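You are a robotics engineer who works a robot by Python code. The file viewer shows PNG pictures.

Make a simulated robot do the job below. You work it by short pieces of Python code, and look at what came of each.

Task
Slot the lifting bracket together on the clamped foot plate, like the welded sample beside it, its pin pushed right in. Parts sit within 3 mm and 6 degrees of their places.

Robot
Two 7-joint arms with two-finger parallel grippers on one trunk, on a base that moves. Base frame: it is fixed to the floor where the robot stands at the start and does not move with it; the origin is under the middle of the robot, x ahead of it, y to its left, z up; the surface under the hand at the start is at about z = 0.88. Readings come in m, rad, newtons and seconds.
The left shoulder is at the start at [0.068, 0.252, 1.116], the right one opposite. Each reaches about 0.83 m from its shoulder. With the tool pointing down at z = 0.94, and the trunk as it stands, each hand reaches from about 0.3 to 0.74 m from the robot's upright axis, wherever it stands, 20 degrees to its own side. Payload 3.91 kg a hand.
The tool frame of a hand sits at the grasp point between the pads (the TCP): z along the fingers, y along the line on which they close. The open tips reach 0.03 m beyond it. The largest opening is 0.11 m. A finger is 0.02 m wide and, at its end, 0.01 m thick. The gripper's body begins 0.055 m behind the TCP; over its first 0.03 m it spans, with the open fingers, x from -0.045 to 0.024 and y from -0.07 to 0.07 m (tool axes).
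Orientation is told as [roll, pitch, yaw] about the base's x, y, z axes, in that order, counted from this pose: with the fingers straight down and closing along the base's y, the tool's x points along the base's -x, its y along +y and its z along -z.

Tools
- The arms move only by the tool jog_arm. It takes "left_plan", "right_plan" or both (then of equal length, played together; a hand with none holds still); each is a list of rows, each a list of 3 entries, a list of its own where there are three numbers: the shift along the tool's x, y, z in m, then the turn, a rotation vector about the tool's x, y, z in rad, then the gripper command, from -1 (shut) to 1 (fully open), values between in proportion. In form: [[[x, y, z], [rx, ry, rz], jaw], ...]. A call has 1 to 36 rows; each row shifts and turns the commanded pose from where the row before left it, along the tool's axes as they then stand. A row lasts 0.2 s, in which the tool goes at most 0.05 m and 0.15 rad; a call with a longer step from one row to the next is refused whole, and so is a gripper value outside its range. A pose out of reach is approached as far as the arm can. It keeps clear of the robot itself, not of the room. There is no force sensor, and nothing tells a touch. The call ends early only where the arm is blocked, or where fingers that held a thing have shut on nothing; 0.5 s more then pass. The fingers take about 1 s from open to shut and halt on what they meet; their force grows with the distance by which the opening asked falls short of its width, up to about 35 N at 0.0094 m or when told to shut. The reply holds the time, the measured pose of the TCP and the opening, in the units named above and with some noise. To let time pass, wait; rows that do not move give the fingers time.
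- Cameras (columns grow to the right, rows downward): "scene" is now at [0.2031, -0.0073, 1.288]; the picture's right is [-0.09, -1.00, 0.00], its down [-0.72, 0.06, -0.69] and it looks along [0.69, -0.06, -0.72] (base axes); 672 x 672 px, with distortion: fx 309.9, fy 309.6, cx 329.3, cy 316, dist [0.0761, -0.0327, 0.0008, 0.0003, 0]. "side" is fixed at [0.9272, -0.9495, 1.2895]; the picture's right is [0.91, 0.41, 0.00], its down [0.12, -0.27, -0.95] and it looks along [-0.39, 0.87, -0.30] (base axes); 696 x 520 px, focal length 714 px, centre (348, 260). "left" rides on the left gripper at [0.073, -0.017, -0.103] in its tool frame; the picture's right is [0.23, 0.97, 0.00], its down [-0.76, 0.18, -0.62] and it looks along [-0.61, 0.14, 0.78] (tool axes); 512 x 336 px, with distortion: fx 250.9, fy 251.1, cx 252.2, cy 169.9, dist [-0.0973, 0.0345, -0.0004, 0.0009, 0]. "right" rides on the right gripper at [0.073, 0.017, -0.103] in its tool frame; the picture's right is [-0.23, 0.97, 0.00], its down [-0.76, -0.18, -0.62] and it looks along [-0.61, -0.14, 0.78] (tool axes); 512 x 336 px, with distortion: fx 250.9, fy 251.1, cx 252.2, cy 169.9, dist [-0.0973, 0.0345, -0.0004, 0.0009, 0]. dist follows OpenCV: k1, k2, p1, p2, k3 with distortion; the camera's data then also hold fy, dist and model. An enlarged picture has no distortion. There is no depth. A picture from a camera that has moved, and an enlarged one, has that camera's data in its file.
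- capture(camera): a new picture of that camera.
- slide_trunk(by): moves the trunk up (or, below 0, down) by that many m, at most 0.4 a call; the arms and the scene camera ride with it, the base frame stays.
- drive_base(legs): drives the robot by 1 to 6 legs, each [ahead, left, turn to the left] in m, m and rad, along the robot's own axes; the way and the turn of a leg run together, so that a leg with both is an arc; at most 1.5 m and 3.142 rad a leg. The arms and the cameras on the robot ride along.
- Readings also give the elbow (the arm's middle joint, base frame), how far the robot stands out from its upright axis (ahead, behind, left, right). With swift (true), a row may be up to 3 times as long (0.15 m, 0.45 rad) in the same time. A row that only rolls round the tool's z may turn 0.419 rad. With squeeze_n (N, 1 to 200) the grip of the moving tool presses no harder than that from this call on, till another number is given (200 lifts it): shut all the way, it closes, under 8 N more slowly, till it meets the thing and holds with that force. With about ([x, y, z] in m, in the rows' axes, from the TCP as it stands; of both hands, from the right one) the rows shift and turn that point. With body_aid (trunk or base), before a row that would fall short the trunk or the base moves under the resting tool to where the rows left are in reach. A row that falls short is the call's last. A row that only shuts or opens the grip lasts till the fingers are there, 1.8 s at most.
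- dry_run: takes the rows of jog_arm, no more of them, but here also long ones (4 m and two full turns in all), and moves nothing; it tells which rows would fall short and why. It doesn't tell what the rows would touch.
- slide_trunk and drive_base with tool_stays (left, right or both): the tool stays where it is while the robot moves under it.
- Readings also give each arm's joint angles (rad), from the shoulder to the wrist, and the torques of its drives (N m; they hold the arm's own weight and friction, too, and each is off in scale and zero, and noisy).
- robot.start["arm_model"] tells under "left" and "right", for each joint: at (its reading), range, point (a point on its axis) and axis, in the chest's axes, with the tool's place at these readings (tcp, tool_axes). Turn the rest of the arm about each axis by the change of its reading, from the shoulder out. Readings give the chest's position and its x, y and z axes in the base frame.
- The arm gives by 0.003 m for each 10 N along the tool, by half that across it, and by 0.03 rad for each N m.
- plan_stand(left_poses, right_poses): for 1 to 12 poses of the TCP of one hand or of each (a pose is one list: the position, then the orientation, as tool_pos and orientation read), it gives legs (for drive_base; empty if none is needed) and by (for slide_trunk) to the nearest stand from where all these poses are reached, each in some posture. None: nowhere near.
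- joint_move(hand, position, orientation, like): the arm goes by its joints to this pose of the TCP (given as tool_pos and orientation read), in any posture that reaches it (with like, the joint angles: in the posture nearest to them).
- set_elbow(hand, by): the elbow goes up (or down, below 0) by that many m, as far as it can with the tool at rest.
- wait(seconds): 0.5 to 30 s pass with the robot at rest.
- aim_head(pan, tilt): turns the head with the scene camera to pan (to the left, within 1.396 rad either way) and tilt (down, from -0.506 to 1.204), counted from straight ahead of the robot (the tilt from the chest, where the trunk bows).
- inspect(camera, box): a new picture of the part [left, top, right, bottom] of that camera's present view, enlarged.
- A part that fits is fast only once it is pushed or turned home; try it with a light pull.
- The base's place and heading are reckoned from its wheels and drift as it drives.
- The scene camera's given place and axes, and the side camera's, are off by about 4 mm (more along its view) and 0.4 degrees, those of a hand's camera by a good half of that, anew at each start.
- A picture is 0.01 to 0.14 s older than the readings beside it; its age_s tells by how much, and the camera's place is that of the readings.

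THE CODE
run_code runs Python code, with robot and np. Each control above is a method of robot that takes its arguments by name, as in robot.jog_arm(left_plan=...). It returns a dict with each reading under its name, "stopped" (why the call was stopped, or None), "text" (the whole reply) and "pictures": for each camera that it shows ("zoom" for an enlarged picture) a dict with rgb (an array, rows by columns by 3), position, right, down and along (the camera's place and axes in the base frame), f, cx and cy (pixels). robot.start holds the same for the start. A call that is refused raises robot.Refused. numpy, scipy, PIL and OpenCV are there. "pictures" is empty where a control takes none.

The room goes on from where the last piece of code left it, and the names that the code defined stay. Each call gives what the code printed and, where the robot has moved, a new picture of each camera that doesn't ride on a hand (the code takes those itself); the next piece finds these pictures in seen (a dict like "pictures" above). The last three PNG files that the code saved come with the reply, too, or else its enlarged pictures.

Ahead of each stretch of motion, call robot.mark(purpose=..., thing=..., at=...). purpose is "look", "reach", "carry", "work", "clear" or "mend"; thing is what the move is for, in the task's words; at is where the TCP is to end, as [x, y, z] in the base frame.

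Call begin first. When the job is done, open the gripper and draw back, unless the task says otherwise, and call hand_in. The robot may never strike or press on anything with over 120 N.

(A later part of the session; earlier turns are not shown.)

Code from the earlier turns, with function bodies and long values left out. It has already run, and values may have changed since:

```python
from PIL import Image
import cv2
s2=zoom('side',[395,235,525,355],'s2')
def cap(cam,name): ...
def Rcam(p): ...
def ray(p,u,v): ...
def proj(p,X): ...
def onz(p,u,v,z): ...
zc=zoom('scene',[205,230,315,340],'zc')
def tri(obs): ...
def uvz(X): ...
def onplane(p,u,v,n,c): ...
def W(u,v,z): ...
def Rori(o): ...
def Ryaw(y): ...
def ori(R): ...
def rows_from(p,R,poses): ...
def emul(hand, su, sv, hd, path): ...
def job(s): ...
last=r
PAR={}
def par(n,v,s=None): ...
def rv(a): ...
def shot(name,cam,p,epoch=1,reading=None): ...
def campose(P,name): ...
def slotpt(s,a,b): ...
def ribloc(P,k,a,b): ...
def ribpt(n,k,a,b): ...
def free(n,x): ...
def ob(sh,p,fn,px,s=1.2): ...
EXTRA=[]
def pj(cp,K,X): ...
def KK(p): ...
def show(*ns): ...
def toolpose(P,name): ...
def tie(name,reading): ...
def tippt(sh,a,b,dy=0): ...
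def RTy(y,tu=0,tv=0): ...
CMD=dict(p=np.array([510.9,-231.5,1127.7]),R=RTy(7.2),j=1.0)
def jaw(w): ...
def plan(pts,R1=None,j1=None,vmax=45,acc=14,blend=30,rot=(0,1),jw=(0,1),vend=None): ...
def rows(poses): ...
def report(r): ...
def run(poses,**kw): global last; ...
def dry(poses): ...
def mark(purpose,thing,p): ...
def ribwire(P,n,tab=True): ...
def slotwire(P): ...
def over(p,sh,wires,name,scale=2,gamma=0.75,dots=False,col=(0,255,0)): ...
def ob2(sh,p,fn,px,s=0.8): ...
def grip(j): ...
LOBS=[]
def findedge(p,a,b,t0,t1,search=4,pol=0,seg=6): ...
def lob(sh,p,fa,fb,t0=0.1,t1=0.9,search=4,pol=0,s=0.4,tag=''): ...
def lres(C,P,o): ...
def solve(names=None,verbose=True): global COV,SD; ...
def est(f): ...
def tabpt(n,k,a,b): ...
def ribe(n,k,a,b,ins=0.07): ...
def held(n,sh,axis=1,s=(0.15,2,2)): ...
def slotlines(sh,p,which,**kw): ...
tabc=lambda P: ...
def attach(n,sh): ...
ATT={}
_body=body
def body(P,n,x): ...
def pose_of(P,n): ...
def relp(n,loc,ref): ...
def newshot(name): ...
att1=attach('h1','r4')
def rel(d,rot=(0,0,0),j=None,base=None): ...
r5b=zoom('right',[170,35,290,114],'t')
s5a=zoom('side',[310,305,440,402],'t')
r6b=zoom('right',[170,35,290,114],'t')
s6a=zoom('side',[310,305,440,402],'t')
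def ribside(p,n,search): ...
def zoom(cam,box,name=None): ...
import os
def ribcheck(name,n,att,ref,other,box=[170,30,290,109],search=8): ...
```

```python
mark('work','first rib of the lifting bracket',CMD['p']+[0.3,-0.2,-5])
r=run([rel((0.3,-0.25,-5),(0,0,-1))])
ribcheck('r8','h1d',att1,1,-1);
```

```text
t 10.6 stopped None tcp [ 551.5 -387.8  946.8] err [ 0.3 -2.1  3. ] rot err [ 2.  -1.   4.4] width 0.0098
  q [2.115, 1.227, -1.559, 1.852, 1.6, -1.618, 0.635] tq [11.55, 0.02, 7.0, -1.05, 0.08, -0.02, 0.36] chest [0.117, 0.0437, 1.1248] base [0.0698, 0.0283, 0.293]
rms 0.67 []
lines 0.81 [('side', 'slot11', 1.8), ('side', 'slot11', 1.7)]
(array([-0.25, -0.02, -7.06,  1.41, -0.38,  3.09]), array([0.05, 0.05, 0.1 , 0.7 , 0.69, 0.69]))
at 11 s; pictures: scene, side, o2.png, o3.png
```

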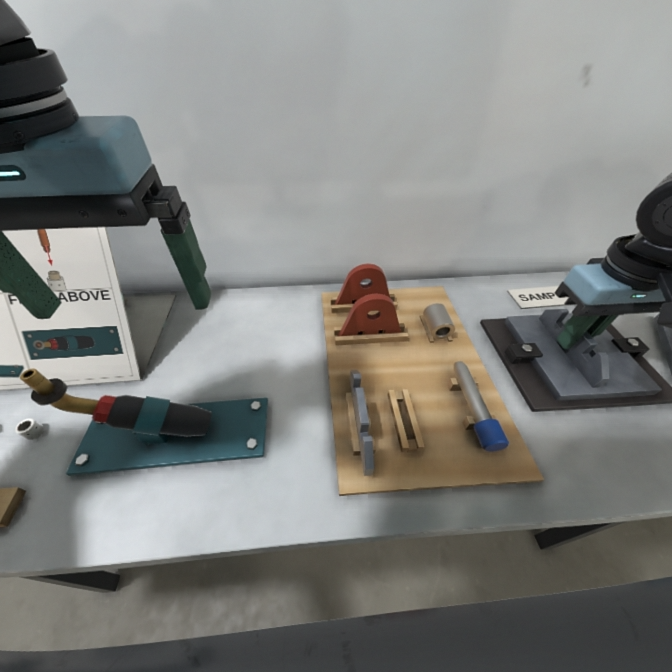

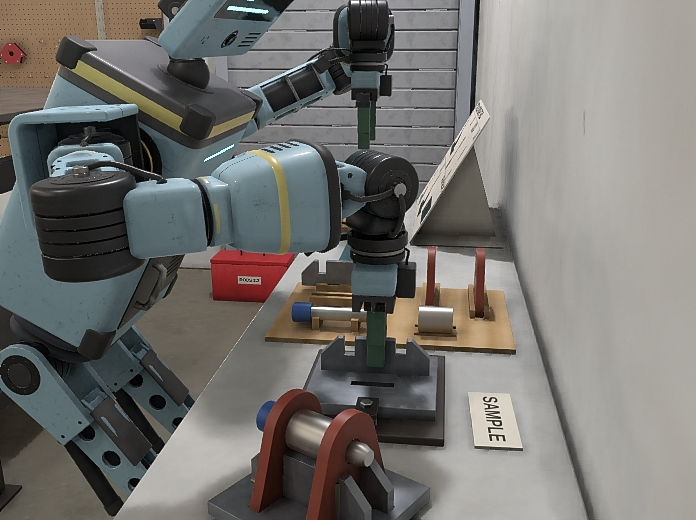

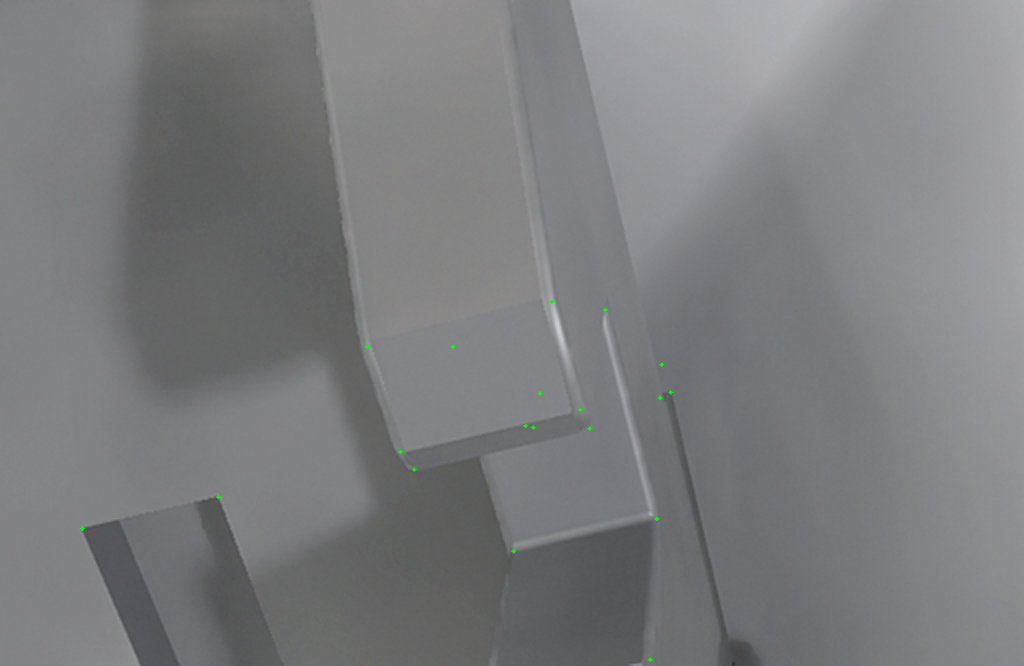

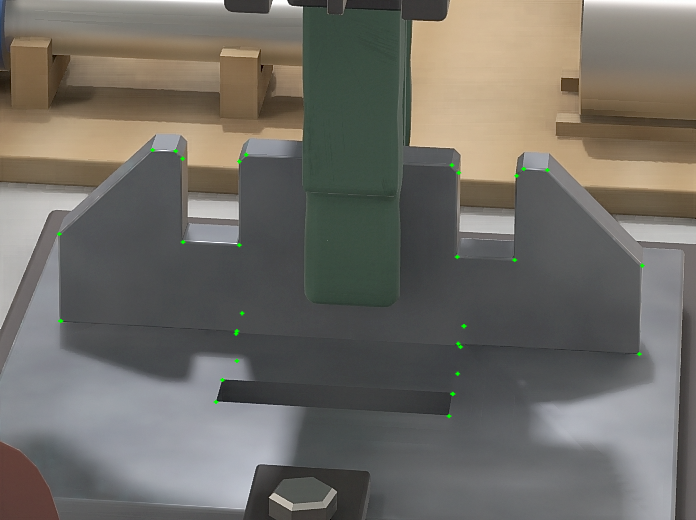

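```python
mark('clear','first rib of the lifting bracket',CMD['p']+[0,0,1.5])
r=run([rel((0,0,0),j=jaw(24)),rel((0,0,2),j=jaw(34))])
ps=plan([(CMD['p'][0],CMD['p'][1],1005),(461.2,-58.3,1000),(461.2,-58.3,939)],RTy(-9,-2,0),blend=[(24,55),(55,26)],vend=10)
ps.append((ps[-1][0],ps[-1][1],-1))
if dry(ps):
    mark('reach','second rib of the lifting bracket',(461.2,-58.3,939)); r=run(ps)
    r9=newshot('r9'); Image.fromarray(r9['rgb']).save('r9.png')
    zoom('side',[285,245,445,400],'s9')
```

```text
t 11.5 stopped None tcp [ 551.4 -387.8  944.9] err [ 0.2 -2.  -0.9] rot err [ 2.  -1.   4.4] width 0.0339
  q [2.114, 1.227, -1.557, 1.854, 1.599, -1.618, 0.635] tq [12.6, 1.11, 7.76, -1.07, 0.06, 0.0, 0.34] chest [0.1173, 0.0437, 1.1247] base [0.0698, 0.0283, 0.293]
15 rows: every row is in reach
t 15.4 stopped None tcp [460.  -58.5 942.3] err [-1.2 -0.2  3.3] rot err [ 0.   0.  -2.5] width 0.0098
  q [2.161, 0.478, -1.607, 2.121, 1.641, -1.534, 1.656] tq [14.46, 1.1, 6.79, -1.22, 0.07, 0.07, 0.36] chest [0.1162, 0.0441, 1.1253] base [0.0698, 0.0283, 0.293]
at 15 s; pictures: scene, side, r9.png, s9.png
```

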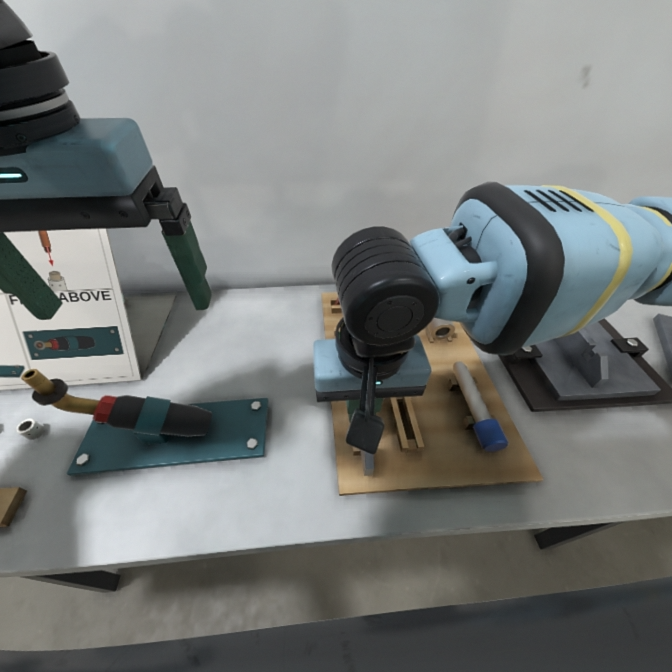

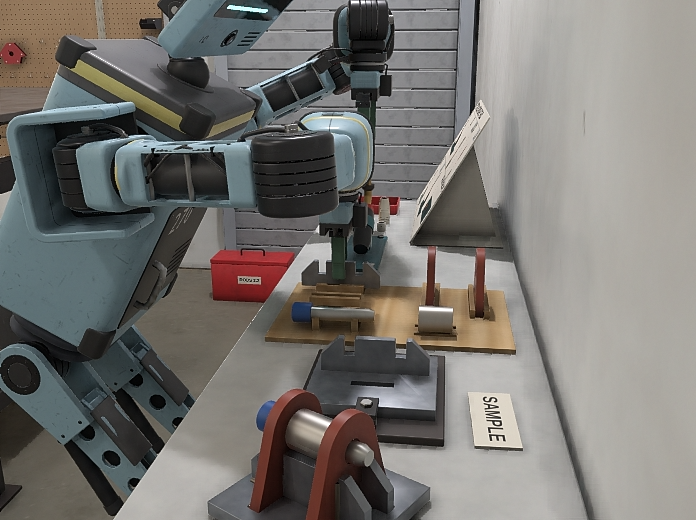

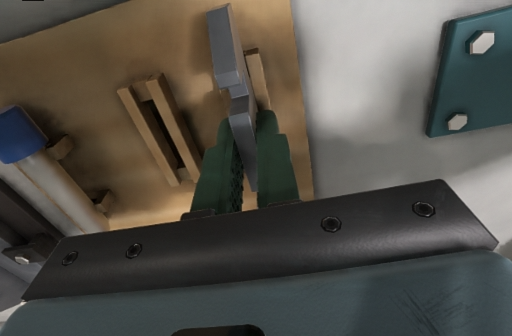

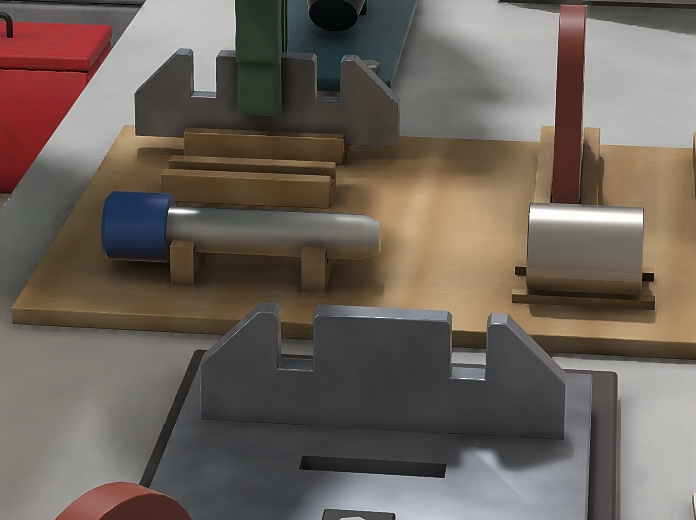

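```python
ps=plan([(461.2,-58.3,1010),(549.9,-419.4,1024),(549.9,-419.4,960)],RTy(-7,-2,0),blend=[(45,70),(22,38)],vend=9)
if dry(ps):
    mark('carry','second rib of the lifting bracket',(549.9,-420.8,947)); r=run(ps)
```

```text
15 rows: every row is in reach
t 18.8 stopped None tcp [ 547.6 -419.8  961.8] err [-2.3 -0.4  1.8] rot err [-2.   0.  -6.5] width 0.0098
  q [2.138, 1.278, -1.548, 1.81, 1.607, -1.653, 0.553] tq [13.1, 0.0, 8.95, -1.33, -0.03, 0.07, 0.33] chest [0.117, 0.043, 1.125] base [0.0698, 0.0283, 0.293]
at 19 s; pictures: scene, side
```

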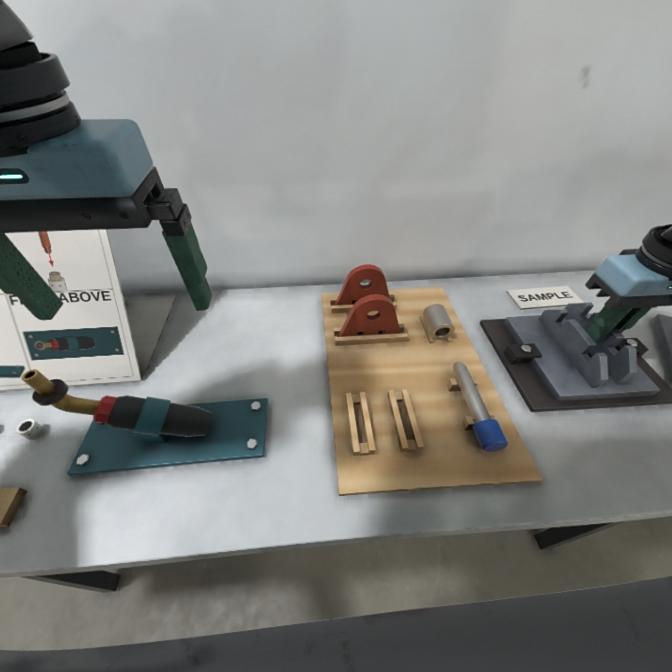

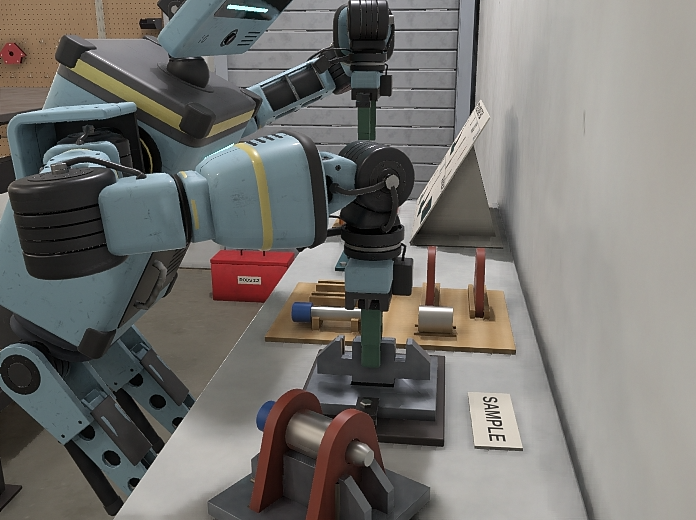

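```python
newshot('r10'); solve(['s_r10'],False)
ATT['tmp']=('r10',att1); par('h2',pose_of(PAR,'tmp'),[10,10,10,30,30,30]); held('h2','r10')
r10a=zoom('right',[165,0,385,145]); r10b=zoom('right',[190,45,310,124]); s10=zoom('side',[305,315,435,412]); r10d=zoom('right',[330,60,500,172]); r10c=zoom('right',[120,90,290,202])
over(r10a,'r10',slotwire(PAR),'o1',dots=True,gamma=0.6); over(s10,'side',slotwire(PAR),'o3',dots=True)
Image.fromarray(np.vstack([over(r10c,'r10',[[PAR['boltR']]],None,dots=True),over(r10d,'r10',[[PAR['boltL']]],None,dots=True)])).save('o2.png')
```

```text
at 19 s; pictures: o1.png, o3.png, o2.png
```

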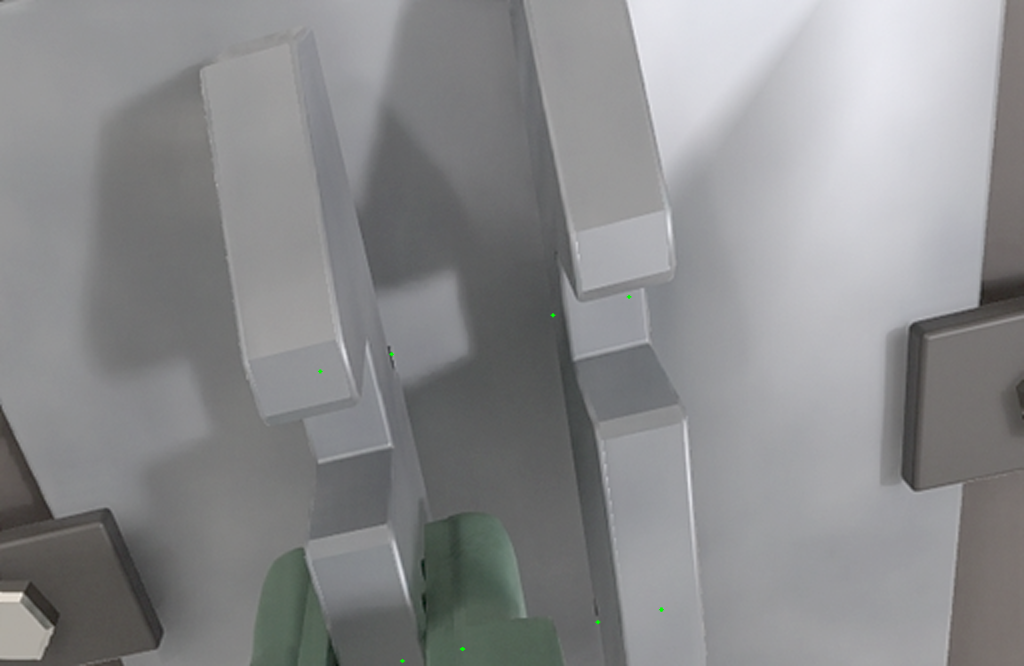

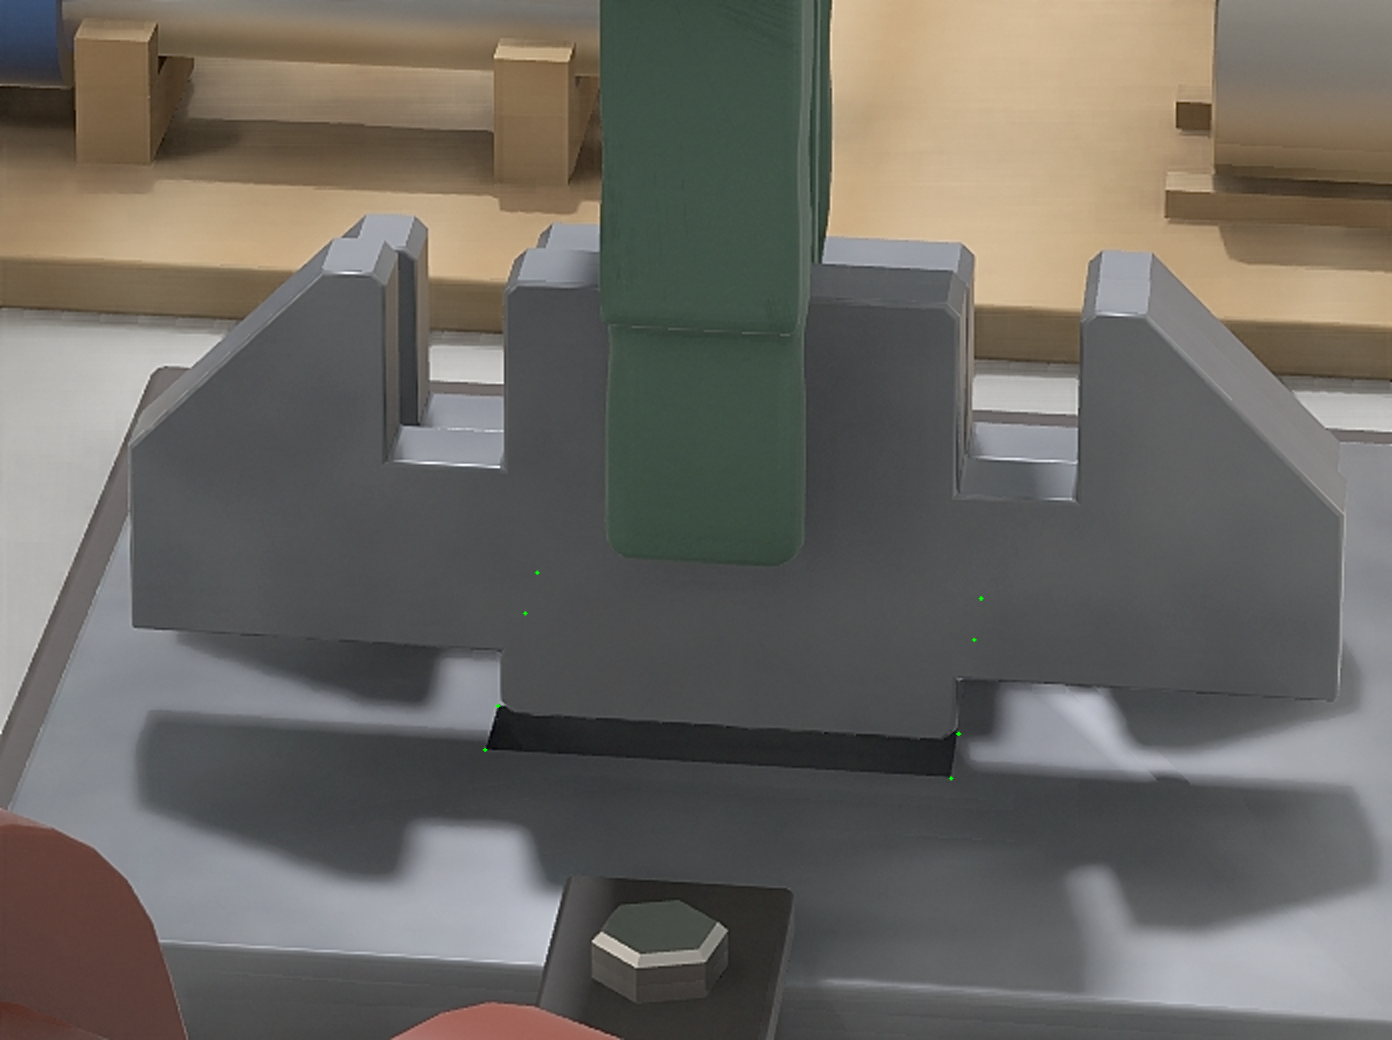

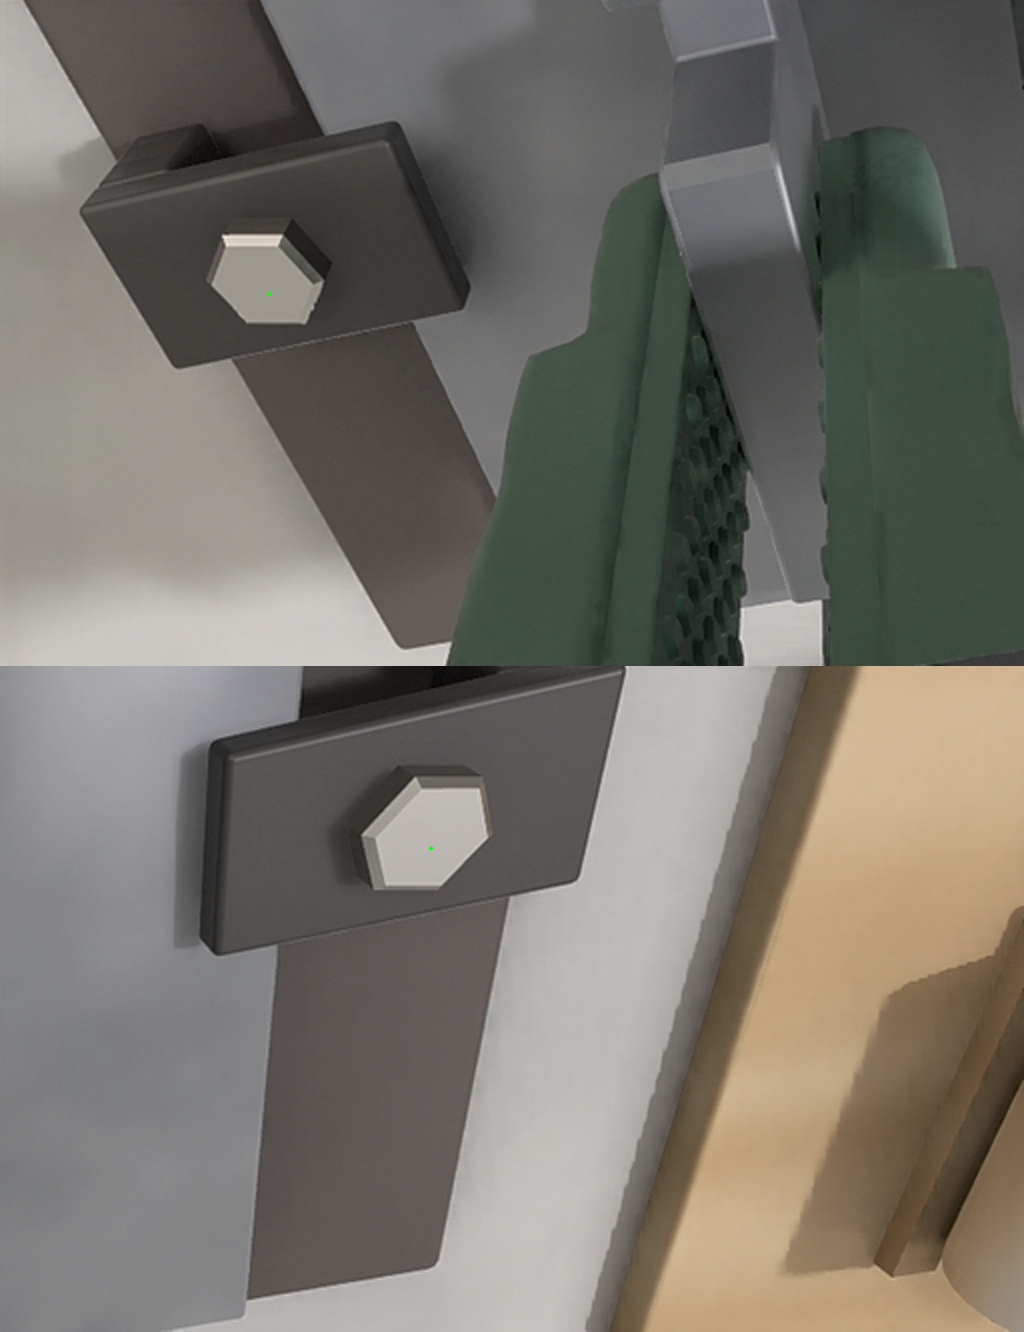

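```python
LOBS[:]=[o for o in LOBS if o[0] not in('r6','r7','r8') and not(o[0]=='side' and o[6] in('b','e','end','slope'))]
for k,a,px in [('bo',-1,(133,628)),('sh',-1,(131,447)),('no',-1,(385,461)),('ni',-1,(505,468)),('ni',1,(955,495)),('no',1,(1077,502)),('bo',1,(1335,701)),('sh',1,(1343,514)),('mt',-1,(519,283)),('mt',1,(945,307)),('te',-1,(325,271)),('ot',-1,(372,274)),('ot',1,(1096,316)),('te',1,(1145,318))]: ob2('side',s10,ribpt('h2',k,a,-1),px,1)
for k,a,px in [('root',-1,(501,650)),('root',1,(959,678)),('bot',-1,(518,713)),('bot',1,(940,739))]: ob2('side',s10,tabpt('h2',k,a,-1),px,0.8)
ob2('side',s10,free('boltR',0),(659,928),0.7)
for k,a,b,px in [('sh',-1,-1,(202,69)),('sh',-1,1,(297,41)),('ni',-1,-1,(318,463)),('ni',-1,1,(391,446)),('mc',-1,-1,(307,541)),('mc',-1,1,(391,522)),('mt',-1,-1,(310,561)),('mt',-1,1,(395,541)),('no',-1,1,(366,339)),('ot',-1,-1,(263,416)),('ot',-1,1,(354,395))]: ob2('r10',r10a,ribpt('h2',k,a,b),px,1)
par('A',[549.8,-386.8,946.2,0,0,-4],[1,1,0.5,3,2,10])
for k,a,b,px in [('ni',-1,-1,(575,360)),('ni',-1,1,(649,342)),('mc',-1,-1,(597,422)),('mc',-1,1,(681,402)),('mt',-1,-1,(601,440)),('mt',-1,1,(686,420)),('ot',-1,-1,(580,293)),('ot',-1,1,(672,269)),('te',-1,-1,(575,233)),('te',-1,1,(668,208))]: ob2('r10',r10a,ribpt('A',k,a,b),px,1)
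ob2('r10',r10c,free('boltR',0),(263,285),0.8); ob2('r10',r10d,free('boltL',0),(430,838-666),0.8); ob2('r10',r10a,slotpt(-1,-1,1),(390,346),0.7); ob2('r10',r10a,slotpt(1,1,-1),(596,616),1)
solve(); 
lob('r10',r10a,ribe('h2','bo',-1,1),tabpt('h2','root',-1,1),.2,.9,tag='bottom',search=3)
lob('r10',r10a,ribe('h2','sh',-1,-1),ribe('h2','te',-1,-1),.1,.9,tag='slope2',search=2.5)
lob('r10',r10c,ribe('h2','mt',-1,-1),ribe('h2','mt',1,-1),.05,.6,tag='top',search=3)
slotlines('side',s10,[(-1,-1,.1,.9)],search=2.5); lob('side',s10,tabpt('h2','bot',-1,-1),tabpt('h2','bot',1,-1),tag='tabside',search=2.5)
solve(); show('h2','A','plate','slot','rib','tab','m_right')
print(est(relp('h2',tabc,lambda P:[0,-P['slot'][2]/2,0]))); print(toolpose(PAR,'r10'))
over(r10b,'r10',slotwire(PAR)+ribwire(PAR,'h2'),'o2',dots=True,gamma=0.6);
```

```text
rms 0.67 []
lines 0.88 [('side', 'slot11', 1.9), ('side', 'slot11', 1.7)]
rms 0.67 []
lines 0.85 [('side', 'slot11', 1.9), ('side', 'slot11', 1.7)]
h2 [ 550.48 -419.55  957.6    -3.23   -0.6   -12.07] +- [0.33 0.33 0.61 1.67 1.52 1.44]
A [ 549.59 -386.64  946.08   -0.13    0.16   -1.83] +- [0.36 0.35 0.46 2.83 1.94 5.46]
plate [ 549.59 -403.79  902.86   -6.19] +- [0.34 0.32 0.63 1.35]
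slot [50.97 10.65 33.96] +- [0.11 0.04 0.06]
rib [ 9.29 24.55 37.41  1.52  1.68 22.08 44.26 65.79 21.8  43.49] +- [0.05 0.07 0.09 0.06 0.15 0.09 0.12 0.13 0.11 0.13]
tab [25.1   7.41  1.94] +- [0.1  0.08 0.13]
m_right [ 1.11 -0.31  2.85  0.56 -1.55  2.12] +- [0.18 0.4  0.54 1.05 1.01 0.97]
(array([ 1.01,  1.06,  3.84, -3.23, -0.6 , -5.88]), array([0.08, 0.14, 0.09, 1.67, 1.52, 1.54]))
(array([ 548.5295, -419.5135,  960.6141]), array([[-0.9999,  0.0114, -0.0006],
       [ 0.0114,  0.9999, -0.0034],
       [ 0.0006, -0.0034, -1.    ]]))
at 19 s; pictures: o2.png
```

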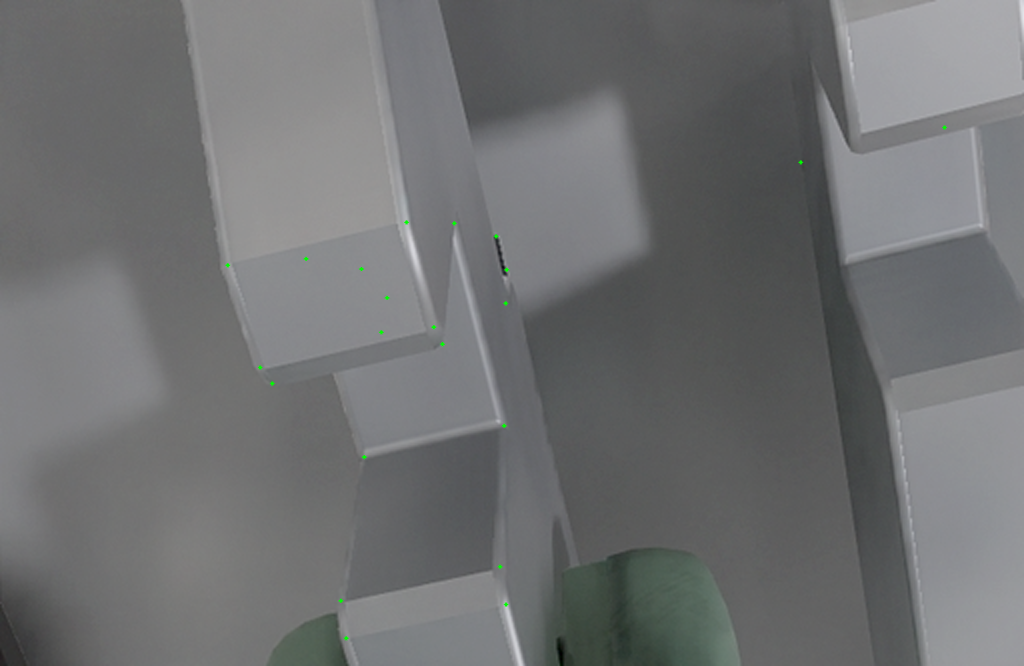

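```python
att2=attach('h2','r10')
r=run([rel((-0.7,-1.0,-2.5),(1.5,0,3)),rel((-0.7,-1.0,-7),(1.5,0,3))])
def ribcheck2(name,n,att,ref):
    newshot(name); ATT[n]=(name,att); k=len(LOBS)
    pb=zoom('right',[190,45,310,124]); pa=zoom('side',[305,315,435,412])
    solve(['s_'+name],False)
    lob(name,pb,ribpt('A','ni',-1,-1),ribpt('A','ni',-1,1),.15,.85,search=10,tag='a'); lob(name,pb,ribpt('A','no',-1,-1),ribpt('A','ni',-1,-1),.5,.9,search=8,tag='a')
    solve(['s_'+name],False)
    lob('side',pa,ribe(n,'bo',-1,-1),ribe(n,'sh',-1,-1),.1,.5,search=6,tag='end',s=0.7)
    lob('side',pa,ribpt(n,'no',-1,-1),ribpt(n,'ni',-1,-1),.2,.8,search=8,tag='notch',s=0.7)
    solve(['s_'+name]); print(est(relp(n,tabc,lambda P:[0,ref*P['slot'][2]/2,0]))); del LOBS[k:]
    over(pb,name,slotwire(PAR)+ribwire(PAR,n)+ribwire(PAR,'A',False),'o2',dots=True,gamma=0.6); over(pa,'side',slotwire(PAR)+ribwire(PAR,n)[1:],'o3',dots=True,scale=1)
ribcheck2('r11','h2b',att2,-1)
```

```text
t 19.7 stopped None tcp [ 548.3 -421.   953.7] err [-0.9 -0.6  0.7] rot err [-2.5  1.  -0.5] width 0.0098
  q [2.124, 1.281, -1.552, 1.812, 1.6, -1.639, 0.543] tq [13.8, 0.66, 9.22, -1.34, 0.03, 0.05, 0.32] chest [0.1171, 0.043, 1.125] base [0.0698, 0.0283, 0.293]
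rms 0.67 []
lines 0.81 [('side', 'slot11', 1.9), ('side', 'slot11', 1.7)]
(array([ 0.2 ,  0.48, -3.68, -2.92,  0.83,  1.26]), array([0.06, 0.04, 0.11, 0.7 , 0.7 , 0.69]))
at 20 s; pictures: scene, side, o2.png, o3.png
```

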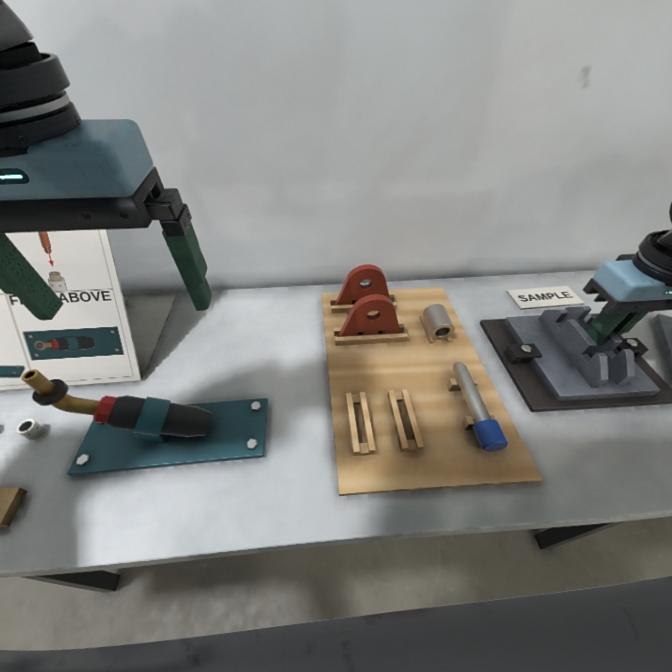

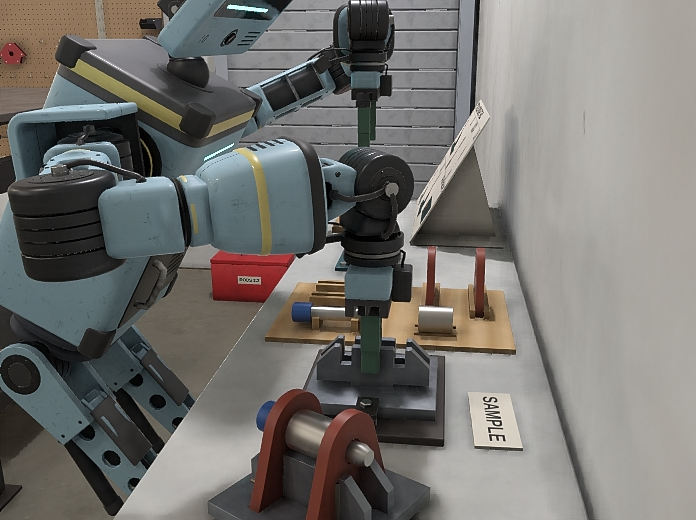

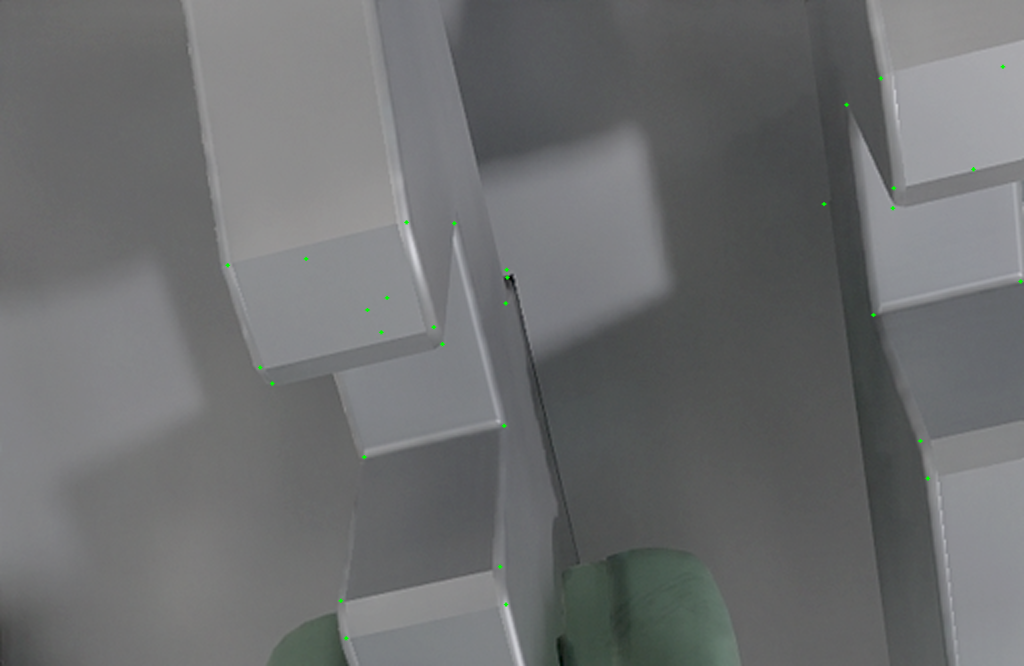

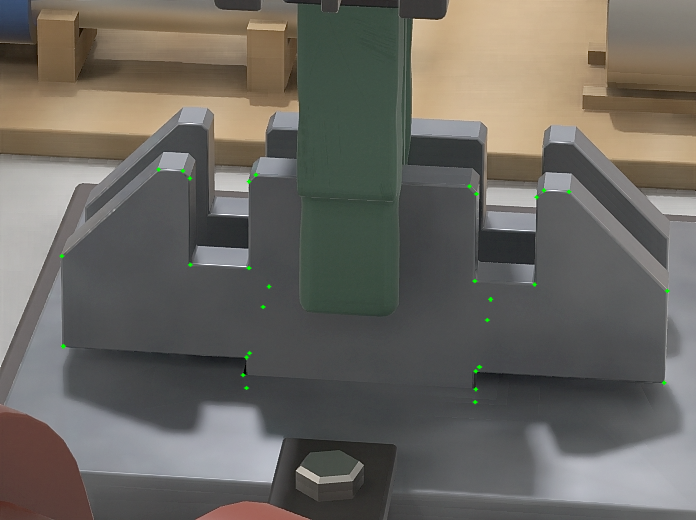

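```python
mark('work','second rib of the lifting bracket',CMD['p']+[0,0,-5.8])
r=run([rel((0,0,-5.8),(1,0,0))])
ribcheck2('r12','h2c',att2,-1); os.remove('o2.png')
c12=zoom('scene',[315,250,427,362]); shot('sc12','scene',c12)
c12b=zoom('scene',[405,290,560,495])
over(c12,'sc12',[],'o1'); over(c12b,'sc12',[[PAR['bNR'],PAR['boltL'],PAR['bFR']]],'o2',dots=True);
```

```text
t 20.2 stopped None tcp [ 547.5 -420.7  949.4] err [-1.7 -0.3  2.2] rot err [-0.5 -1.   2.5] width 0.0098
  q [2.114, 1.281, -1.553, 1.806, 1.599, -1.627, 0.536] tq [12.06, 0.5, 7.69, -1.68, -0.61, 0.27, 0.38] chest [0.1149, 0.045, 1.1263] base [0.0697, 0.0283, 0.293]
rms 0.67 []
lines 0.82 [('side', 'slot11', 1.9), ('side', 'slot11', 1.7)]
(array([ 0.51,  0.27, -7.19,  0.08, -1.9 ,  3.49]), array([0.06, 0.04, 0.11, 0.7 , 0.7 , 0.69]))
at 20 s; pictures: scene, side, o3.png, o1.png, o2.png
```

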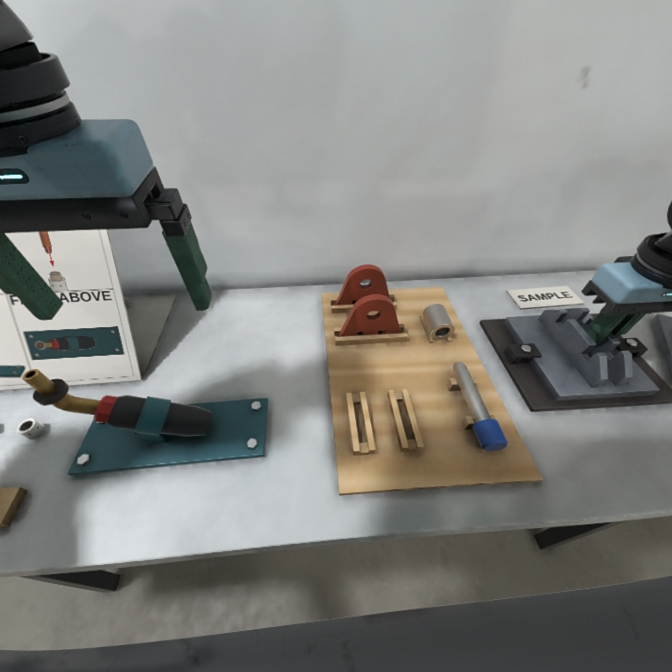

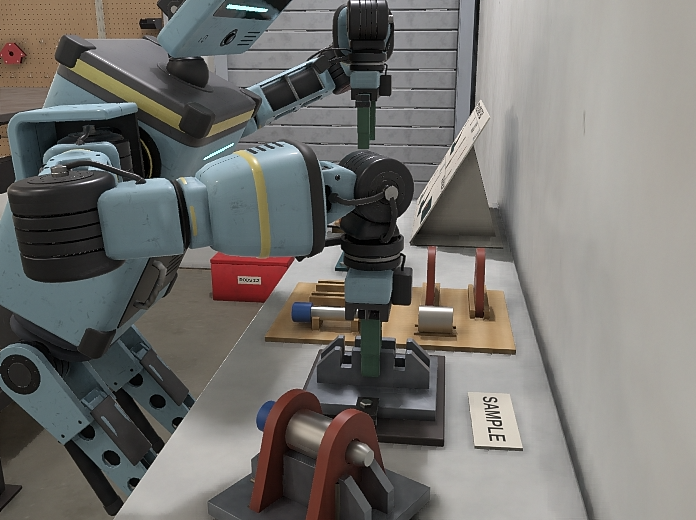

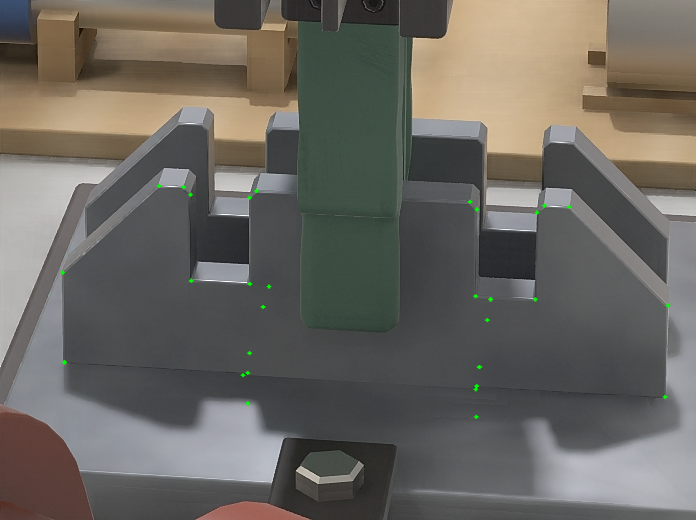

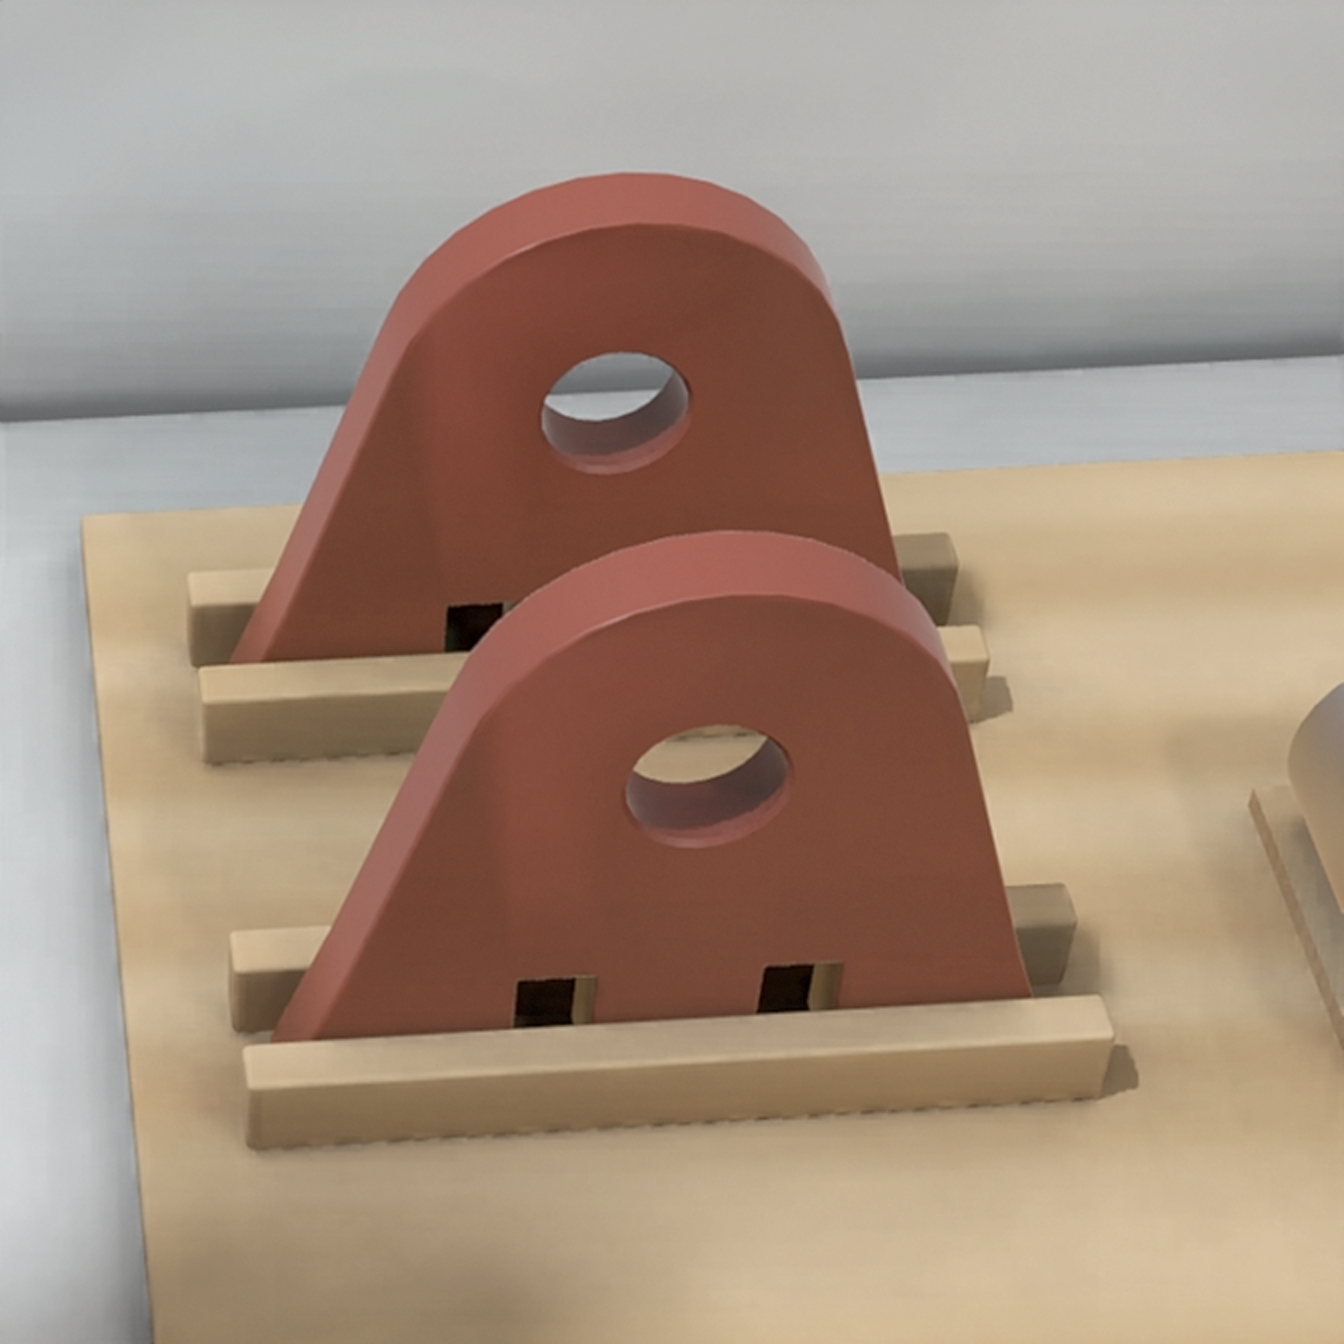

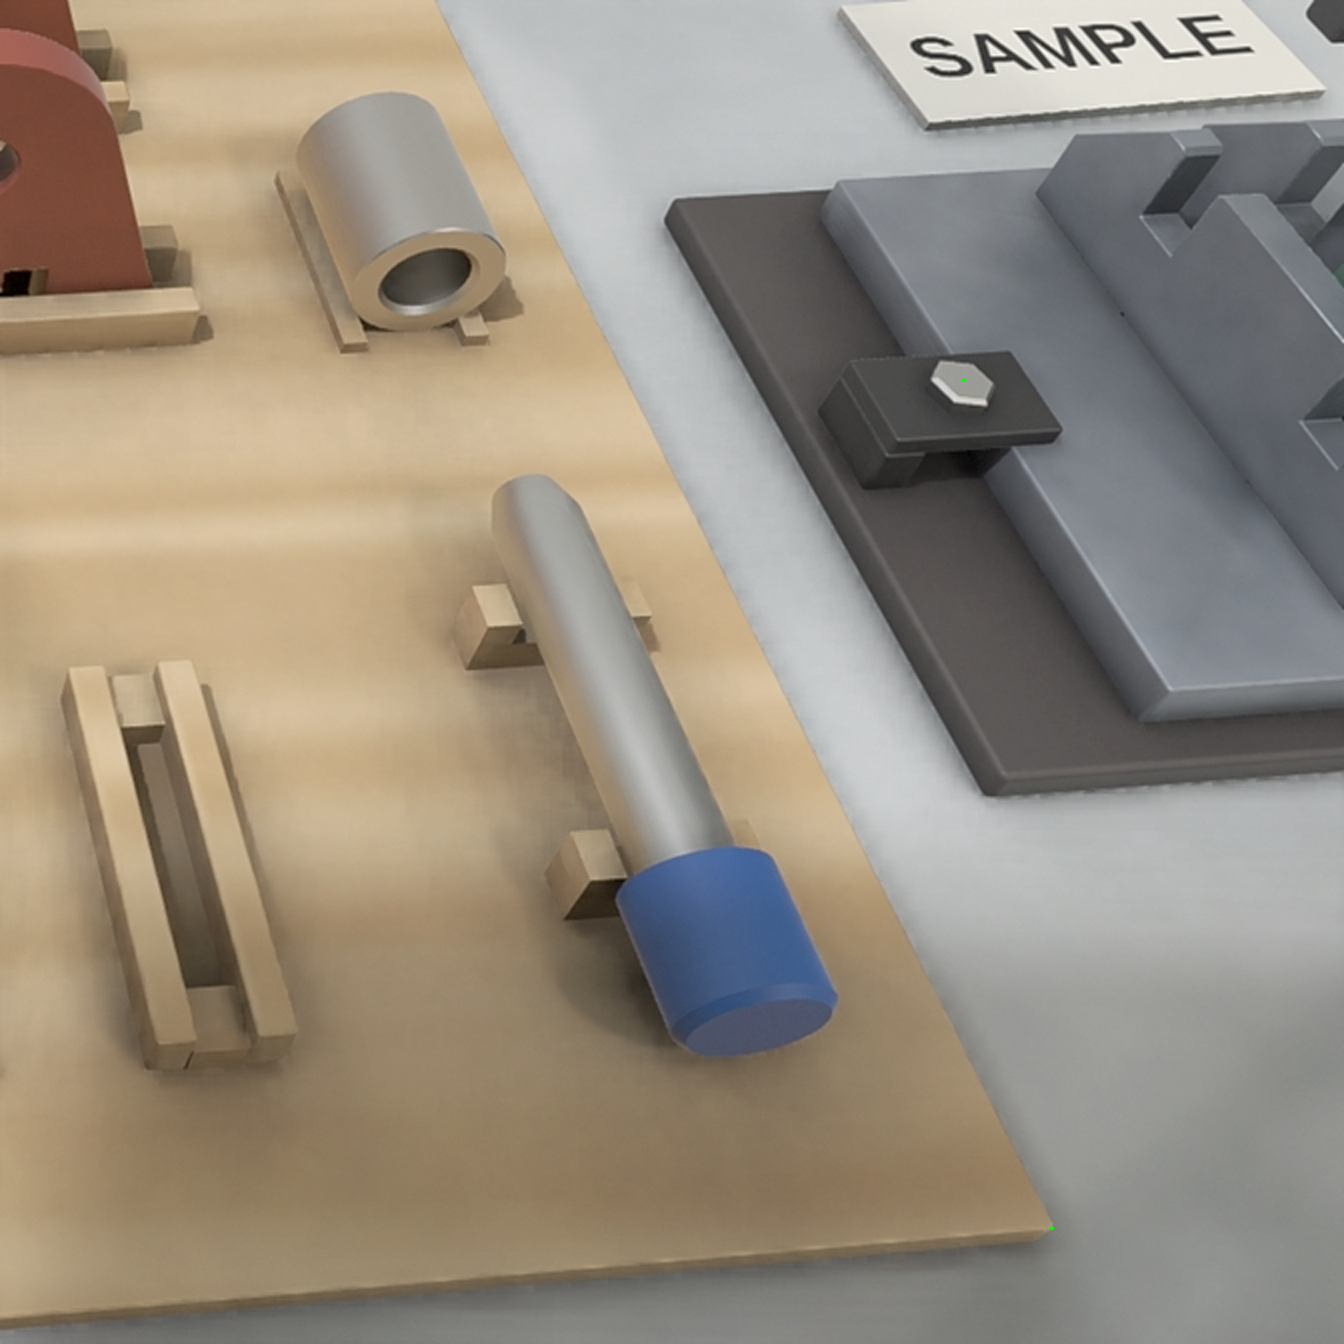

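```python
par('B',pose_of(PAR,'h2c'),[0.5,0.5,0.3,3,2,10])
par('ck',[12,34,62,17,11,38,55,6,12.5],[0.5,3,3,0.2,1,3,3,3,2])
par('C1',[610,-99,948,0,0,-6],[9,9,9,5,15,10]); par('C2',[685,-99,948,0,0,-6],[9,9,9,5,15,10])
def ckloc(P,k,a,b):
    t,Rr,h,nc,nw,nt,bw,bh,hr=P['ck']
    if k=='arc': return [a*t/2,Rr*np.sin(b),Rr*np.cos(b)]
    if k=='hole': return [a*t/2,hr*np.sin(b),hr*np.cos(b)]
    d=np.hypot(bw,h-bh); ang=np.arctan2(bw,-(h-bh))-np.arccos(Rr/d)
    y,z=dict(c=(0,0),nto=(nc+nw/2,-nt),nti=(nc-nw/2,-nt),nbo=(nc+nw/2,-h),nbi=(nc-nw/2,-h),bo=(bw,-h),sh=(bw,-h+bh),tan=(Rr*np.sin(ang),Rr*np.cos(ang)))[k]
    return [a*t/2,b*y,z]
def ckpt(n,k,a,b): return lambda P: body(P,n,ckloc(P,k,a,b))
def ckwire(P,n):
    E=[]
    for a in (-1,1):
        L=[ckloc(P,k,a,1) for k in ['nbi','nti','nto','nbo','bo','sh','tan']]+[ckloc(P,'arc',a,b) for b in np.linspace(1.1,-1.1,9)]+[ckloc(P,k,a,-1) for k in ['tan','sh','bo','nbo','nto','nti','nbi']]
        E+=[[body(P,n,x) for x in L+L[:1]],[body(P,n,ckloc(P,'hole',a,b)) for b in np.linspace(0,2*np.pi,13)]]
    return E
ob2('sc12',c12b,free('boltL',0),(962,381),0.7); ob2('sc12',c12b,free('pNL',0),(1170,689),1); ob2('sc12',c12b,free('pFL',0),(838,183),1); ob2('sc12',c12b,free('bNR',0),(1055,1225),1)
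for k,b,px in [('nto',1,(517,981)),('nti',1,(597,976)),('nti',-1,(764,966)),('nto',-1,(844,962)),('c',0,(710,785))]: ob2('sc12',c12,ckpt('C1',k,-1,b),px,1)
for k,b,px in [('nto',1,(447,605)),('c',0,(616,411))]: ob2('sc12',c12,ckpt('C2',k,-1,b),px,1)
for k,b,px in [('nto',1,(240,477)),('nti',1,(277,469)),('nti',-1,(356,447)),('nto',-1,(391,439)),('c',0,(294.5,363.5))]: ob('sc0',zc,ckpt('C1',k,-1,b),px,1.3)
ob('sc0',zc,ckpt('C2','c',-1,0),(244,211),1.3)
for n,a,px in [('C1',-1,(210,53)),('C1',1,(244,54)),('C2',-1,(421,60)),('C2',1,(456,61))]: ob('side',s2,ckpt(n,'arc',a,0),px,2)
EXTRA.append(lambda P:(P['C1'][2]-P['C2'][2])/0.2)
NM=['ck','C1','C2','s_sc12']; solve(NM)
for n in ('C1','C2'):
    for b in (-0.6,0,0.6): lob('sc12',c12,ckpt(n,'arc',-1,b-0.08),ckpt(n,'arc',-1,b+0.08),0.2,0.8,search=7,s=1,tag='arc')
    lob('sc12',c12,ckpt(n,'tan',1,1),ckpt(n,'sh',1,1),0.1,0.8,search=8,s=1,tag='sl'); lob('sc12',c12,ckpt(n,'tan',-1,-1),ckpt(n,'sh',-1,-1),0.1,0.6,search=8,s=1,tag='sr')
    lob('side',s2,ckpt(n,'tan',1,-1),ckpt(n,'sh',1,-1),0.05,0.4,search=5,s=1,tag='face')
solve(NM); show(*NM)
over(c12,'sc12',ckwire(PAR,'C1')[:2]+ckwire(PAR,'C2')[:2],'o1',scale=1); over(s2,'side',ckwire(PAR,'C1')[::2]+ckwire(PAR,'C2')[::2],'o2',scale=1,dots=True);
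```

```text
rms 0.66 []
lines 0.85 [('side', 'slot11', 1.9), ('side', 'slot11', 1.7)]
rms 0.66 []
lines 0.76 [('side', 'slot11', 1.9), ('side', 'slot11', 1.7)]
ck [11.99 33.5  62.6  16.94 10.83 36.26 53.1   5.4  12.5 ] +- [0.3  0.18 2.87 0.09 0.21 0.37 1.24 2.87 2.  ]
C1 [610.7  -99.21 946.88   0.82  -4.94  -6.81] +- [0.24 0.16 0.3  3.19 5.98 5.17]
C2 [685.62 -99.72 946.91   0.57  -6.03  -8.63] +- [0.27 0.21 0.3  3.75 6.67 6.54]
s_sc12 [ 0.12  0.05 -0.03 -0.73 -0.4  -0.8 ] +- [0.41 0.4  0.39 0.78 0.76 0.7 ]
at 20 s; pictures: o1.png, o2.png
```

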